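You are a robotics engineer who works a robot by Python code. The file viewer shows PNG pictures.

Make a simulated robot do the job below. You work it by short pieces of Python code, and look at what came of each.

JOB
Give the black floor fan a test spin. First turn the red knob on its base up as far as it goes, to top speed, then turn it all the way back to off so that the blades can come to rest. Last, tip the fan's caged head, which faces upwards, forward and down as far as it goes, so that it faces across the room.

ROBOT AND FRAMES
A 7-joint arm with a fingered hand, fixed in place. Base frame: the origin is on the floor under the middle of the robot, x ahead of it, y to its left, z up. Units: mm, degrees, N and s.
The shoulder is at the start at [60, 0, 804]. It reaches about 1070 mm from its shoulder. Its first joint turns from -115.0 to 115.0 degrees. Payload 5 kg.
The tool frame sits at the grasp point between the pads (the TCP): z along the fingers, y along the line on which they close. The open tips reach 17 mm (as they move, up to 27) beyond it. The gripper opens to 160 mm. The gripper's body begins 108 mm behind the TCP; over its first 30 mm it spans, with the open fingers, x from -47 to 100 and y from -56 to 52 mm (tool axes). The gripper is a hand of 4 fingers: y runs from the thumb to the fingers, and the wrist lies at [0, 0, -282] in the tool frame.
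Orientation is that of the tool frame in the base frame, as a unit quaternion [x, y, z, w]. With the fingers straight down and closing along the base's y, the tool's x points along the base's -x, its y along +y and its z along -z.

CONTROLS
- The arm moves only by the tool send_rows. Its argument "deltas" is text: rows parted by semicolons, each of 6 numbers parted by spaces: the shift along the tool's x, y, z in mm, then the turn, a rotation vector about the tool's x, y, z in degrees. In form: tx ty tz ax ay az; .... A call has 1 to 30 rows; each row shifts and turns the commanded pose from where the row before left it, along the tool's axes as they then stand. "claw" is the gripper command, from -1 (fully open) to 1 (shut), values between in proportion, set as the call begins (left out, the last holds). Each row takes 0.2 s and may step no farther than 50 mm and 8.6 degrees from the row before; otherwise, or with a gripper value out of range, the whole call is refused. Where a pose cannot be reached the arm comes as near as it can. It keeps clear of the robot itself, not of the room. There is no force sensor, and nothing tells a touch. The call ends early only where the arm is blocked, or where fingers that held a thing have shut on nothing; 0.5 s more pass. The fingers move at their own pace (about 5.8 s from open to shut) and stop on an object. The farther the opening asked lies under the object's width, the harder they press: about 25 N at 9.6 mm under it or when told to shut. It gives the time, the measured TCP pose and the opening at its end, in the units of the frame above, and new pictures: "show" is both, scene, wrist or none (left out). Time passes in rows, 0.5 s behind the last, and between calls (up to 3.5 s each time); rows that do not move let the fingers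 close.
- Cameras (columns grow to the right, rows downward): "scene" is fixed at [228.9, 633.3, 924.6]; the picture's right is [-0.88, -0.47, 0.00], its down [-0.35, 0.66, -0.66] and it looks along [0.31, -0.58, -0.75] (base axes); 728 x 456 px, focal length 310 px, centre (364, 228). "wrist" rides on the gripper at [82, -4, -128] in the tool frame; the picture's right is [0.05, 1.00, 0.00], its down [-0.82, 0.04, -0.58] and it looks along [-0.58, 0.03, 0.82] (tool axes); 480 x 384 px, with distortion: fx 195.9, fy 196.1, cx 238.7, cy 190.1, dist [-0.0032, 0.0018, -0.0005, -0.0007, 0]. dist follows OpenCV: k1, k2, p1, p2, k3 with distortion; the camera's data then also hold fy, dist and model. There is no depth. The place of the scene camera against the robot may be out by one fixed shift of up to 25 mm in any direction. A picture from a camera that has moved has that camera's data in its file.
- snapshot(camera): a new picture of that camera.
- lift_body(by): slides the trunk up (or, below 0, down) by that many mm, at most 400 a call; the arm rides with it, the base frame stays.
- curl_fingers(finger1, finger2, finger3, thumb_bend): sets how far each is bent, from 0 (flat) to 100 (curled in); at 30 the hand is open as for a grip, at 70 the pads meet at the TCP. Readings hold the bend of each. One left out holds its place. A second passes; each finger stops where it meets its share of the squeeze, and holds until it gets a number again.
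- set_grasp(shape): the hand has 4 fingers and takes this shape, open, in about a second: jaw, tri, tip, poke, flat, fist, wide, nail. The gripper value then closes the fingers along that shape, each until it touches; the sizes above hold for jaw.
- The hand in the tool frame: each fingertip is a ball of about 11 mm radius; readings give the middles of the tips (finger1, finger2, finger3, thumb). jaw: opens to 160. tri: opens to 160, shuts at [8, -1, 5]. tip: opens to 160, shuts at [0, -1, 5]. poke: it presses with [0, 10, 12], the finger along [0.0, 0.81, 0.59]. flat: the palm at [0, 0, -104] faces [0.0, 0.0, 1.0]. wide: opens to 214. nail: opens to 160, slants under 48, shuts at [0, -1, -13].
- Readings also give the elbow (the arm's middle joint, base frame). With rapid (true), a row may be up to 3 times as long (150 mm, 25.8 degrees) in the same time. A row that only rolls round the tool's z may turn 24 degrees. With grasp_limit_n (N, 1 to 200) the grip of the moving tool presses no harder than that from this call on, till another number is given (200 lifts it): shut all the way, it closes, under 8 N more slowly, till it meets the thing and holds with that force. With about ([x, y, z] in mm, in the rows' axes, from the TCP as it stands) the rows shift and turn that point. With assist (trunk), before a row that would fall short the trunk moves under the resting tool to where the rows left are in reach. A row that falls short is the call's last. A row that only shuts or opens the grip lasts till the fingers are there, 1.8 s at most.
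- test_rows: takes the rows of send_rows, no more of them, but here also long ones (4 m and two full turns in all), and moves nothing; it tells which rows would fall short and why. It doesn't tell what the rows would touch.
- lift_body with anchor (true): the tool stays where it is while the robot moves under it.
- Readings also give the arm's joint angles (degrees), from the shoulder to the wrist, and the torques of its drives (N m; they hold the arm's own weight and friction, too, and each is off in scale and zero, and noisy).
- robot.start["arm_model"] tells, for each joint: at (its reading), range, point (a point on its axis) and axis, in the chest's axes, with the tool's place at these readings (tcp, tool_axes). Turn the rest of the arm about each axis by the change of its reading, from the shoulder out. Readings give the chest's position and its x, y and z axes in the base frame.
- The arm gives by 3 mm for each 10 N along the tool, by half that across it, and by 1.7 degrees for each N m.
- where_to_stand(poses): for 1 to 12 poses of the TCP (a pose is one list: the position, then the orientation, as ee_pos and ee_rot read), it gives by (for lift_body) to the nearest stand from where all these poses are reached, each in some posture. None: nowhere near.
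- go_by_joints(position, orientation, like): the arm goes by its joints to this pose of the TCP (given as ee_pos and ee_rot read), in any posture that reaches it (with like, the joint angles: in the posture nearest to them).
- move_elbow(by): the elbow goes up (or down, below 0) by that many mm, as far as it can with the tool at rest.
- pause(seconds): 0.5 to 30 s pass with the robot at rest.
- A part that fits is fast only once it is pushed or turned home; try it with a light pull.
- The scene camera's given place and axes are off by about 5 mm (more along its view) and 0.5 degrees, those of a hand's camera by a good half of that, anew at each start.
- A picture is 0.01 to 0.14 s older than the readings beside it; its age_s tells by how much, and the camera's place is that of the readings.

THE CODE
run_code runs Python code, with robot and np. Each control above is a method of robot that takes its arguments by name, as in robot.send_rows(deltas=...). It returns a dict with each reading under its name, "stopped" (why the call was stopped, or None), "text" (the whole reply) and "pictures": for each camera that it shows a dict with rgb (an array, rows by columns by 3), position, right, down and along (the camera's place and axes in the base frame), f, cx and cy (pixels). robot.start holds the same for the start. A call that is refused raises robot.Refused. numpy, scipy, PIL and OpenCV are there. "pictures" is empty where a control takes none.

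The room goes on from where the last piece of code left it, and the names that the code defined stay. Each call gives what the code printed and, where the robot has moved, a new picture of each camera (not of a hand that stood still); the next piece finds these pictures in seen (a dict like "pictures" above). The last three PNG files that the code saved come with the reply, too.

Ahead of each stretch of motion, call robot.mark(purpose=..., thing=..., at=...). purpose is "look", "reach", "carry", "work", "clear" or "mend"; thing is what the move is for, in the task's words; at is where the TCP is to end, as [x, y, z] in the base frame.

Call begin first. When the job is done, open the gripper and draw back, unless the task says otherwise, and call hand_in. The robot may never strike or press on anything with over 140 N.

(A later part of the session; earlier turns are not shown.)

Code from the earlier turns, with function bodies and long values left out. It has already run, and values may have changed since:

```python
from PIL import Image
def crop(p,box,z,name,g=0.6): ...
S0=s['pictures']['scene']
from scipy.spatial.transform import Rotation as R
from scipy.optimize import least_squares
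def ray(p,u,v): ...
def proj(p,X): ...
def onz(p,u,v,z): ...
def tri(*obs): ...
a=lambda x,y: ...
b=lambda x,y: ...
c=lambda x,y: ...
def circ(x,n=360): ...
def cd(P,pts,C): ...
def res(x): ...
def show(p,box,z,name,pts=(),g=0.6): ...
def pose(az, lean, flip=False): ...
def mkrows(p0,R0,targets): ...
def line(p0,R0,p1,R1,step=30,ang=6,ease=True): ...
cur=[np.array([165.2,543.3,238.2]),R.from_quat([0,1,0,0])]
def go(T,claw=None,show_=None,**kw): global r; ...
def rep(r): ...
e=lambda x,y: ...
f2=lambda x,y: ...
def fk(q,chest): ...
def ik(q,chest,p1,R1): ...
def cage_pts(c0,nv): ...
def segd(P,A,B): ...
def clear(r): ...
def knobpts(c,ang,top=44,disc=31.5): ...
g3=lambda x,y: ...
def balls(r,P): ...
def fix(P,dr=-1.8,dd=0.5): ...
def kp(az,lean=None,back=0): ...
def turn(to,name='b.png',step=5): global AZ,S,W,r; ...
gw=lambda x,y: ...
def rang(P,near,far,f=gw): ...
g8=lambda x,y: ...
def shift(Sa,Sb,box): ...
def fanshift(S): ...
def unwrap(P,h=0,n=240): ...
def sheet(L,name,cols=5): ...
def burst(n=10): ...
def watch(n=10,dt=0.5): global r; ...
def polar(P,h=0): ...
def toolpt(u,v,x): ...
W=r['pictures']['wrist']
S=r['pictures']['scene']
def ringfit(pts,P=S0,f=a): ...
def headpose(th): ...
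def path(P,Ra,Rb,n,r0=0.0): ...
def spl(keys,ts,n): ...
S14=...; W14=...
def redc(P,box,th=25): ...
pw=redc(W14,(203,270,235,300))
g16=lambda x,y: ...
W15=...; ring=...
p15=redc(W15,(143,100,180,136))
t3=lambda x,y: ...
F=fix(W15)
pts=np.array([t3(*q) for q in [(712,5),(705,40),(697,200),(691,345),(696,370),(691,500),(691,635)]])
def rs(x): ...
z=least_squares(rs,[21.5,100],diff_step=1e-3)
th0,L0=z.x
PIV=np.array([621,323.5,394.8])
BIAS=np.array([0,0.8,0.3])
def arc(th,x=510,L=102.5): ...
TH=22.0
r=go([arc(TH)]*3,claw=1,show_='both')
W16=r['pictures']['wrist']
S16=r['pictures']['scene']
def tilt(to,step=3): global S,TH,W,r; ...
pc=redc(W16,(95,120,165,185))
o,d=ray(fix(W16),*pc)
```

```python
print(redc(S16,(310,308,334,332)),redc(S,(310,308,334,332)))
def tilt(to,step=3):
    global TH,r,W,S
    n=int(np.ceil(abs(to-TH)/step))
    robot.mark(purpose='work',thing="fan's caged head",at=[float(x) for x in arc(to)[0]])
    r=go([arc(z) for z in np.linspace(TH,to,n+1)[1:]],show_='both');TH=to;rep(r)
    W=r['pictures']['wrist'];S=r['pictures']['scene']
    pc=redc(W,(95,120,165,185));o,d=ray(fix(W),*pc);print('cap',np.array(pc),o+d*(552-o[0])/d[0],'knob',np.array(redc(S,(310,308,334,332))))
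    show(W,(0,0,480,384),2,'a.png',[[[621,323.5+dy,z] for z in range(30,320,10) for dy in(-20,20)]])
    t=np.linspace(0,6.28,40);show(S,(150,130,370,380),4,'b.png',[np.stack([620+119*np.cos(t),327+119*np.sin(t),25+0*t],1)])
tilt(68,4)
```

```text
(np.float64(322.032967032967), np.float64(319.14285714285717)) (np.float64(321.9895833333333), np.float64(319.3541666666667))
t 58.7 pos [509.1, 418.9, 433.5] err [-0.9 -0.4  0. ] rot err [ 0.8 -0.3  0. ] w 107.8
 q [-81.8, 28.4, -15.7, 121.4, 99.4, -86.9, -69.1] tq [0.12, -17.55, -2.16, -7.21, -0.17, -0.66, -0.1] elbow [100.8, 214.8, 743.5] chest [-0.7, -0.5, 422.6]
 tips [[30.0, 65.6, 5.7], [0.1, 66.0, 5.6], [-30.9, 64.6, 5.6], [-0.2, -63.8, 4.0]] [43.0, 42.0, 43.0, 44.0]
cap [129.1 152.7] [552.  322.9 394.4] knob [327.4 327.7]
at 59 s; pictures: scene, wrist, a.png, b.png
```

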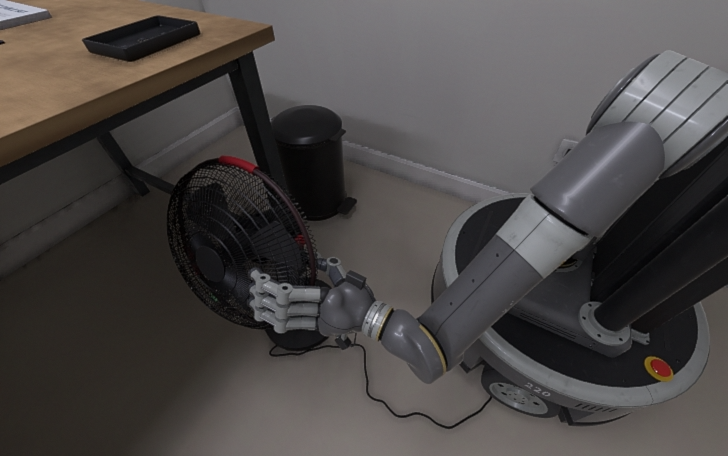

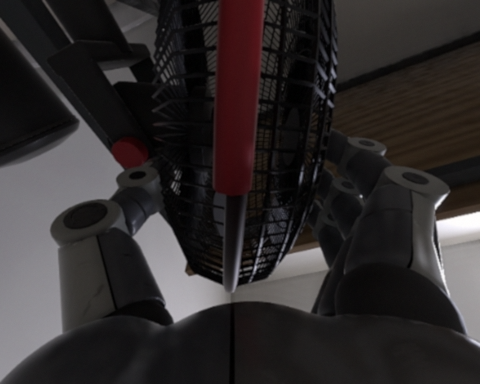

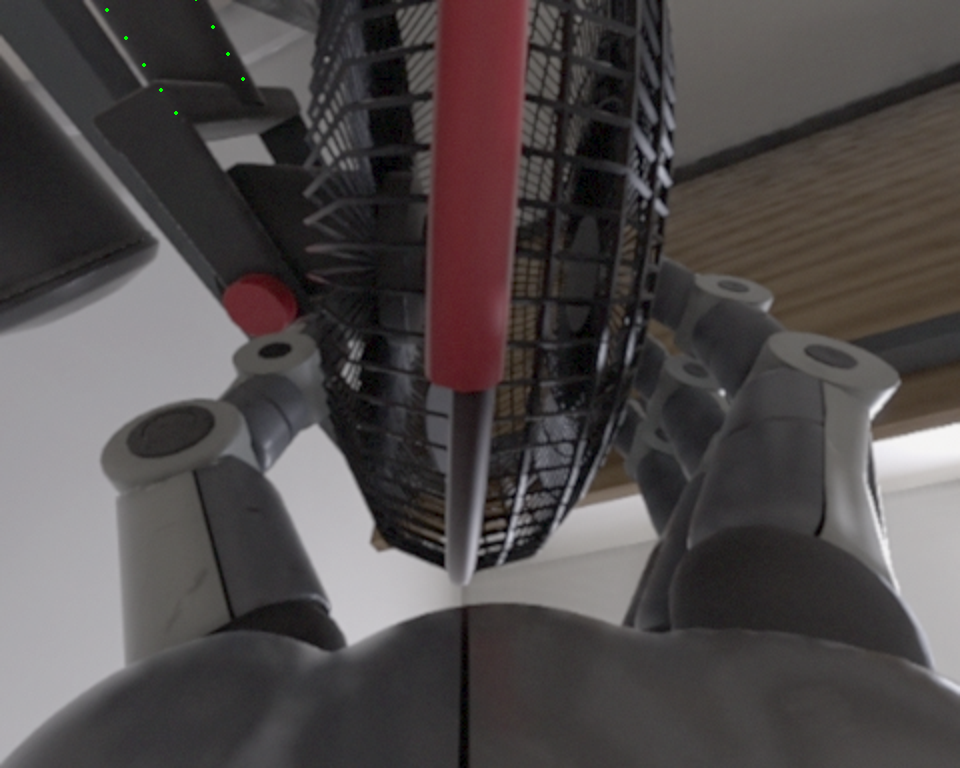

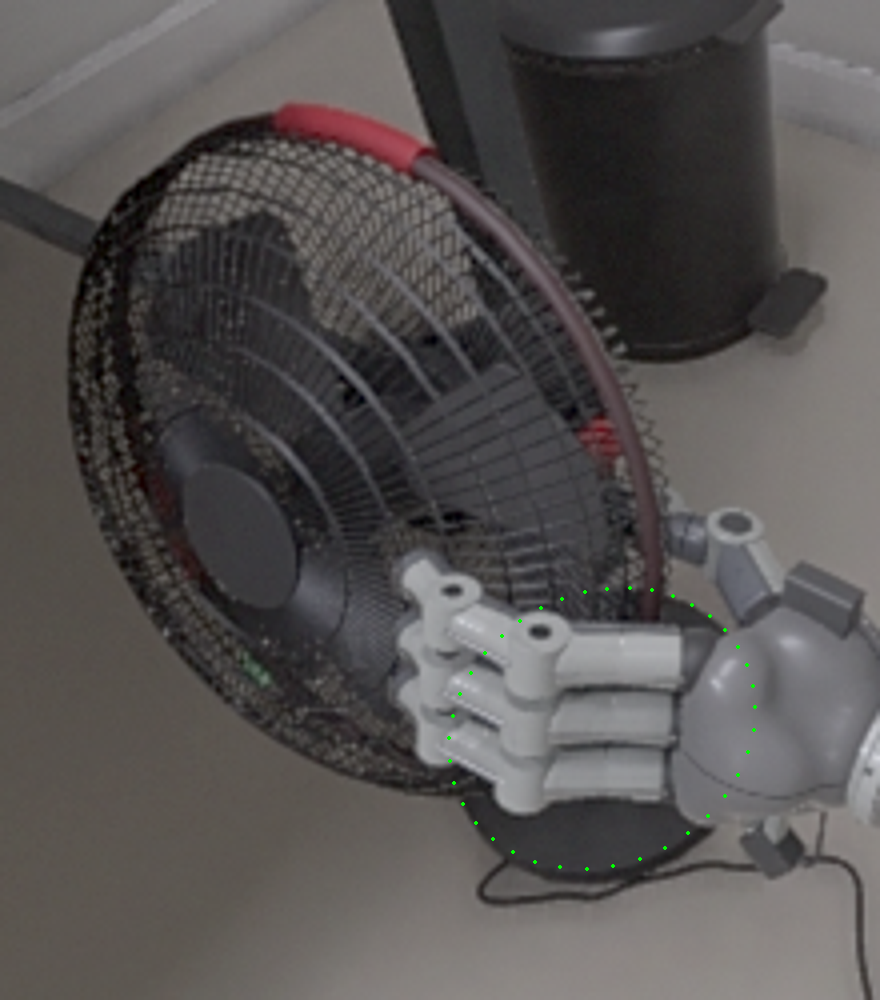

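```python
for to in (75,82,88,94):
    tilt(to,3.5)
    ex=(R.from_quat(r['ee_rot'])*cur[1].inv()).as_rotvec(degrees=True)[0]
    if r['stopped'] or ex>1.7 or r['joint torques'][6]<-0.6:break
print(TH)
```

```text
t 59.4 pos [508.9, 422.4, 421.8] err [-1.1 -0.9  0.2] rot err [ 0.4 -0.3  0.1] w 107.3
 q [-81.6, 30.3, -15.3, 120.7, 99.6, -87.2, -75.1] tq [0.61, -18.83, -3.05, -6.68, -0.19, -0.74, -0.04] elbow [101.6, 222.0, 737.3] chest [-0.7, -0.5, 422.6]
 tips [[29.3, 64.5, 5.8], [0.1, 66.0, 5.6], [-30.9, 64.6, 5.6], [-0.2, -63.8, 4.0]] [43.0, 42.0, 43.0, 44.0]
cap [129.1 152.9] [552.  321.5 394.7] knob [325.4 319.5]
t 60.3 pos [508.9, 427.3, 414.5] err [-1.1  1.5  5.1] rot err [ 1.4 -0.7  0.1] w 107.1
 q [-81.5, 31.7, -15.0, 120.2, 99.8, -87.8, -80.1] tq [1.36, -12.94, -1.02, -3.97, 0.56, 1.97, -0.6] elbow [106.0, 234.5, 733.1] chest [-1.0, -0.7, 422.7]
 tips [[29.8, 67.3, 5.7], [0.1, 66.0, 5.6], [-29.8, 62.2, 6.4], [-0.2, -63.8, 4.0]] [42.0, 42.0, 44.0, 44.0]
cap [126.9 149.7] [552.  321.8 396. ] knob [326.4 322.6]
t 61.2 pos [507.5, 428.3, 407.9] err [-2.5  1.6  9.2] rot err [ 1.9 -0.7  0.6] w 107.5
 q [-81.3, 32.7, -14.7, 120.1, 99.4, -88.0, -84.6] tq [2.38, -8.42, -0.25, -0.27, 1.66, 3.76, -0.66] elbow [105.8, 237.6, 728.7] chest [-1.1, -0.8, 422.7]
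 tips [[29.6, 70.1, 6.1], [0.1, 66.0, 5.6], [-30.6, 61.3, 6.7], [-0.2, -64.8, 4.7]] [41.0, 42.0, 45.0, 44.0]
cap [124.6 146.7] [552.  323.4 395.9] knob [310.8 308.2]
88
at 61 s; pictures: scene, wrist, a.png, b.png
```

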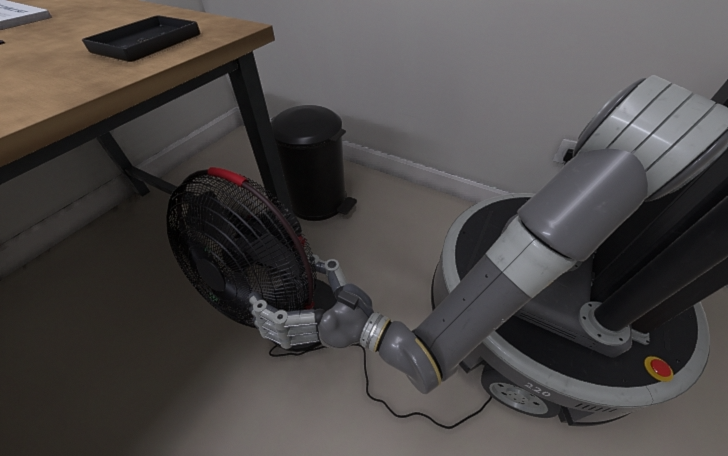

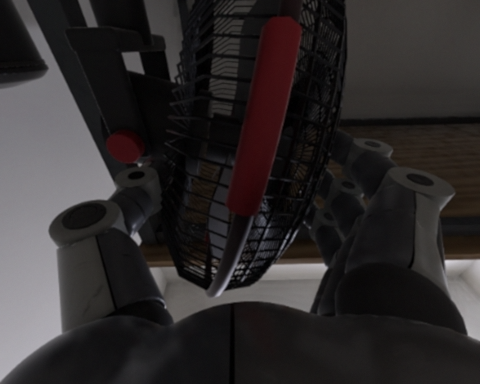

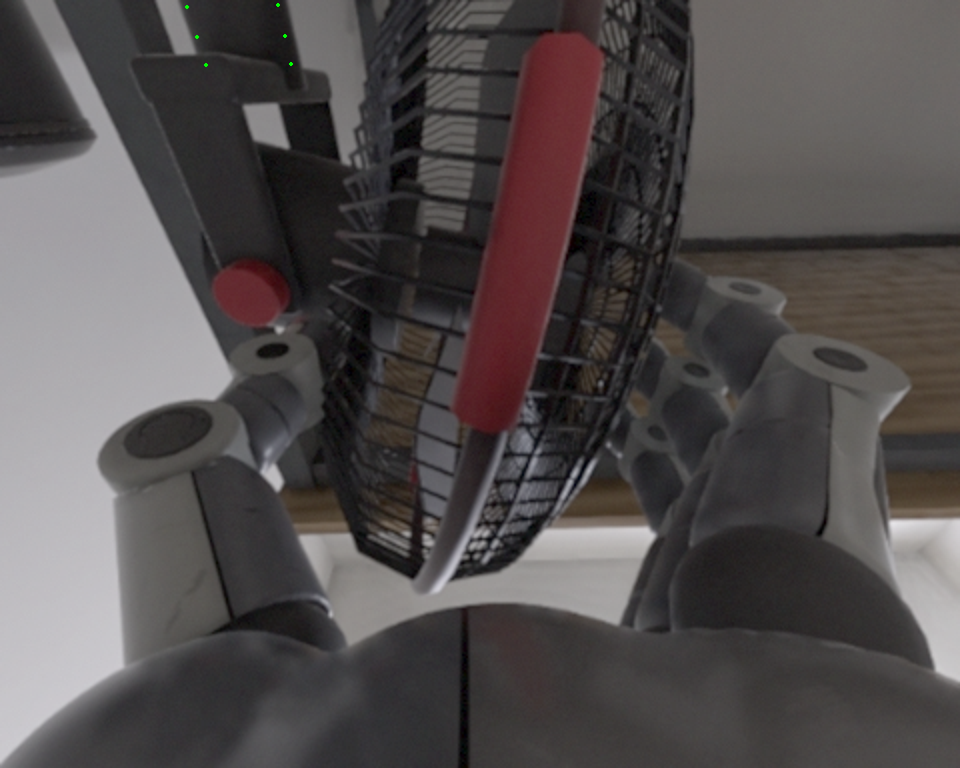

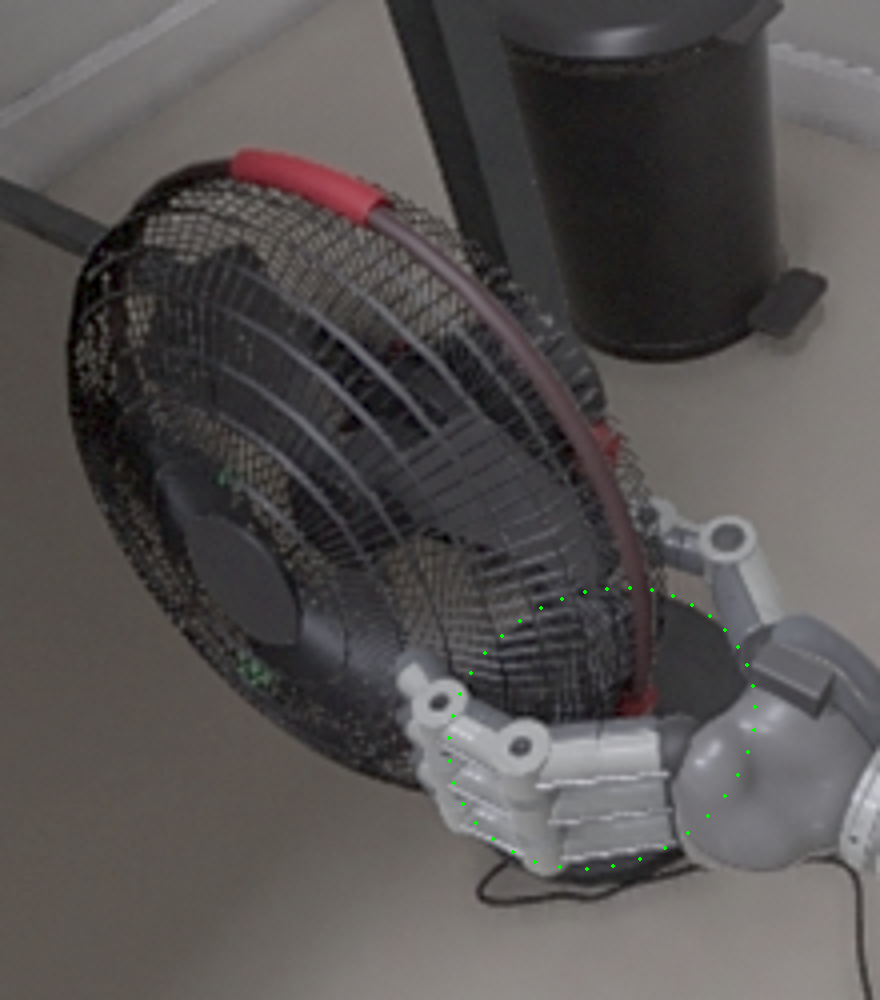

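```python
pr=cur[0]+[-1.5,1,6.5];Qr=headpose(86.5)
pend=np.array([375,430,412.])
robot.mark(purpose='clear',thing="fan's caged head",at=[float(x) for x in pend])
T=line(*cur,pr,Qr,3.5,3,ease=False)+[(pr,Qr)]*3+line(pr,Qr,pend,Qr,22)
print(robot.test_rows(deltas=mkrows(*cur,T))['text'])
r=go(T,claw=-1,show_='both');rep(r)
W17=r['pictures']['wrist'];S17=r['pictures']['scene']
robot.pause(seconds=2);S18=robot.snapshot(camera='scene')['pictures']['scene'];W18=robot.snapshot(camera='wrist')['pictures']['wrist']
print('head vs pressed',shift(S,S18,(205,162,250,190)),'head after 2 s',shift(S17,S18,(170,165,300,320)),'base',shift(S0,S18,(262,335,310,358)))
show(fix(W18),(0,0,480,384),2,'a.png',[ring(0,173,76,L=97.5),[[621,323.5+dy,z] for z in range(30,320,10) for dy in(-20,20)]])
t=np.linspace(0,6.28,40);show(S18,(150,130,370,380),4,'b.png',[np.stack([620+119*np.cos(t),327+119*np.sin(t),25+0*t],1)])
im=Image.new('RGB',(1200,400))
for i,P in enumerate((S0,S14,S18)):
    show(P,(302,300,342,340),10,'t.jpg');im.paste(Image.open('t.jpg'),(400*i,0))
im.save('c.png')
```

```text
every row is in reach
fingertips at the last pose, as now bent (base frame): [[382.0, 501.0, 386.0], [382.0, 496.0, 415.0], [383.0, 489.0, 445.0], [380.0, 365.0, 407.0]]
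t 64.3 pos [375.1, 429.6, 408.9] err [ 0.1 -0.4 -3.1] rot err [-0.1 -0.1 -0.2] w 159.4
 q [-95.0, 29.1, -10.7, 124.8, 119.6, -100.7, -81.7] tq [-0.53, -19.37, -2.33, -7.25, -0.74, -1.83, 0.24] elbow [50.7, 223.2, 741.4] chest [-0.6, -0.4, 422.6]
 tips [[29.8, 89.6, 5.8], [-0.3, 91.3, 6.5], [-29.6, 91.1, 6.6], [-0.4, -92.8, 3.8]] [30.0, 30.0, 30.0, 30.0]
head vs pressed ([0.05, -0.1], 0.99) head after 2 s ([0.0, -0.0], 1.0) base ([-3.54, 0.26], 0.77)
at 66 s; pictures: scene, wrist, a.png, b.png, c.png
```

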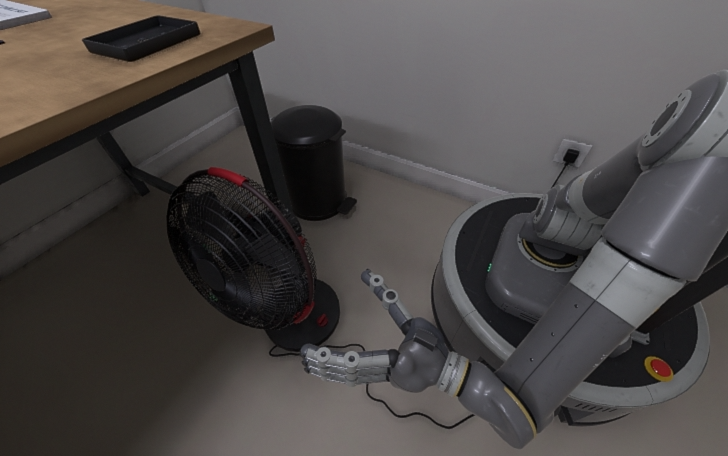

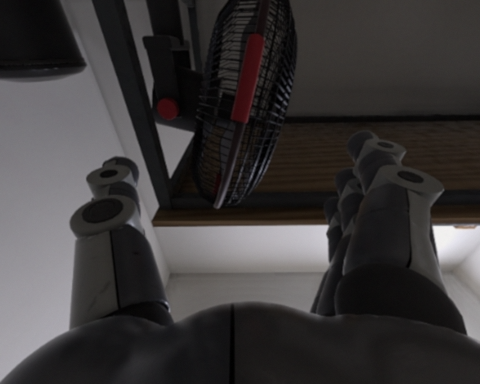

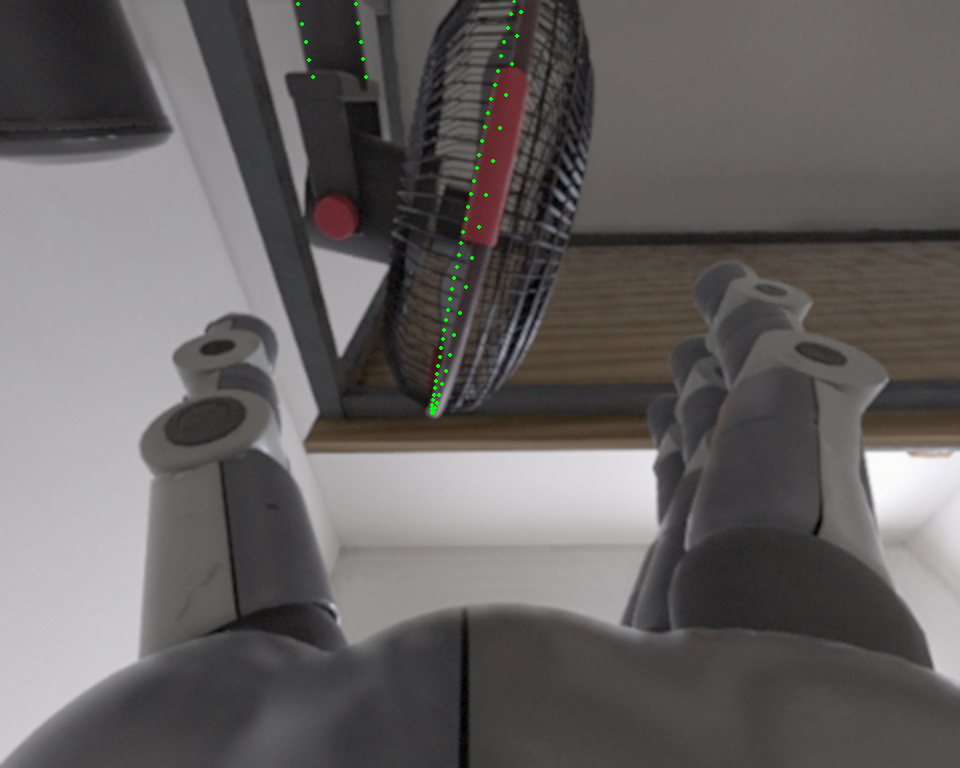

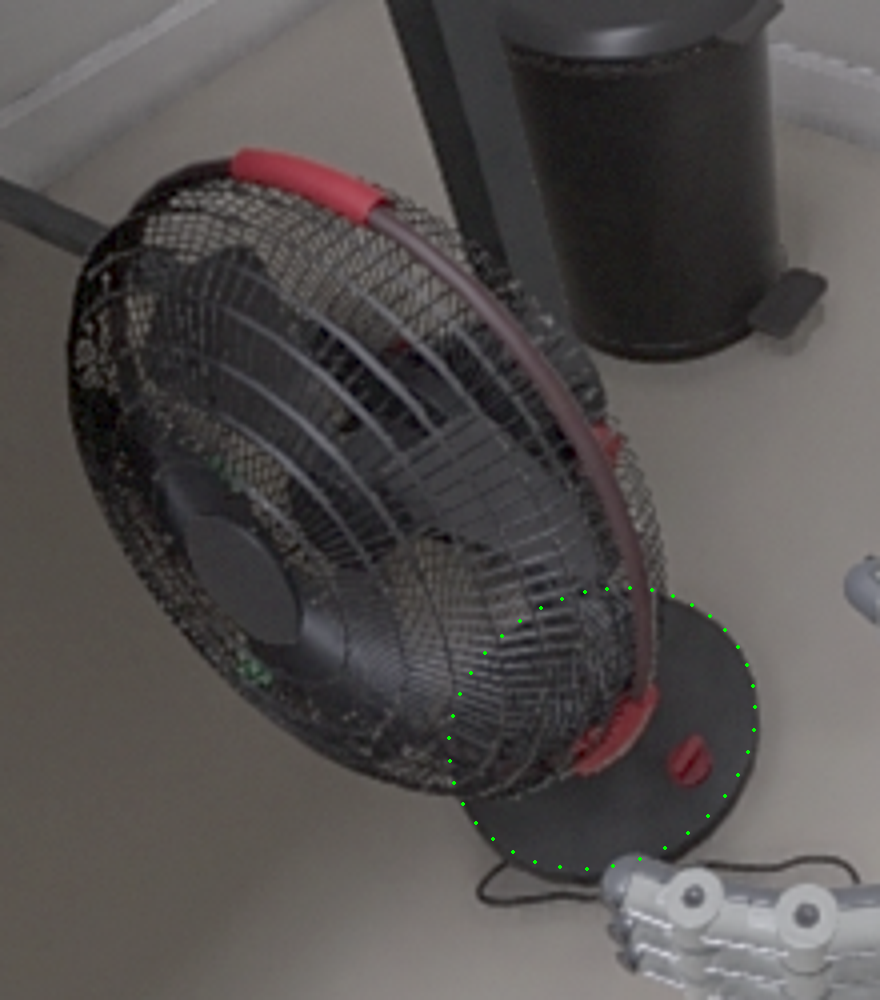

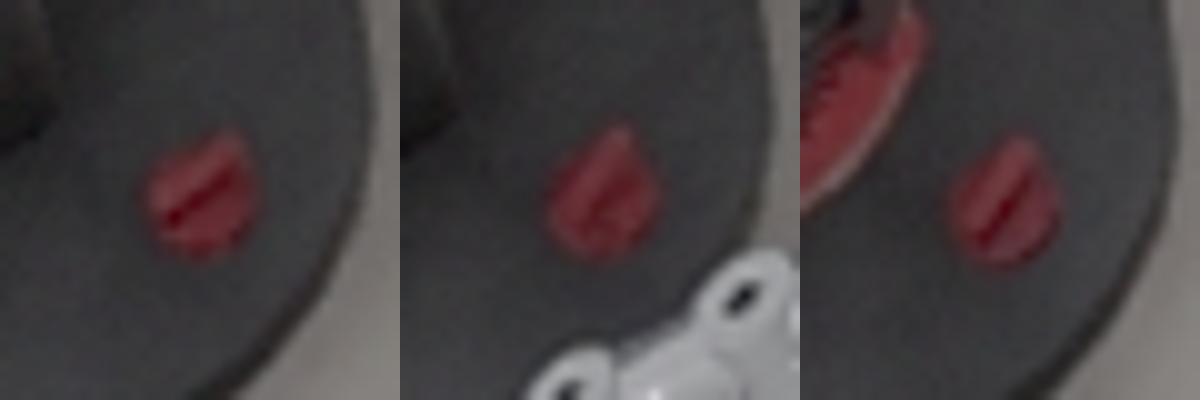

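Request:
hand_in()

```text
Handed in.
```

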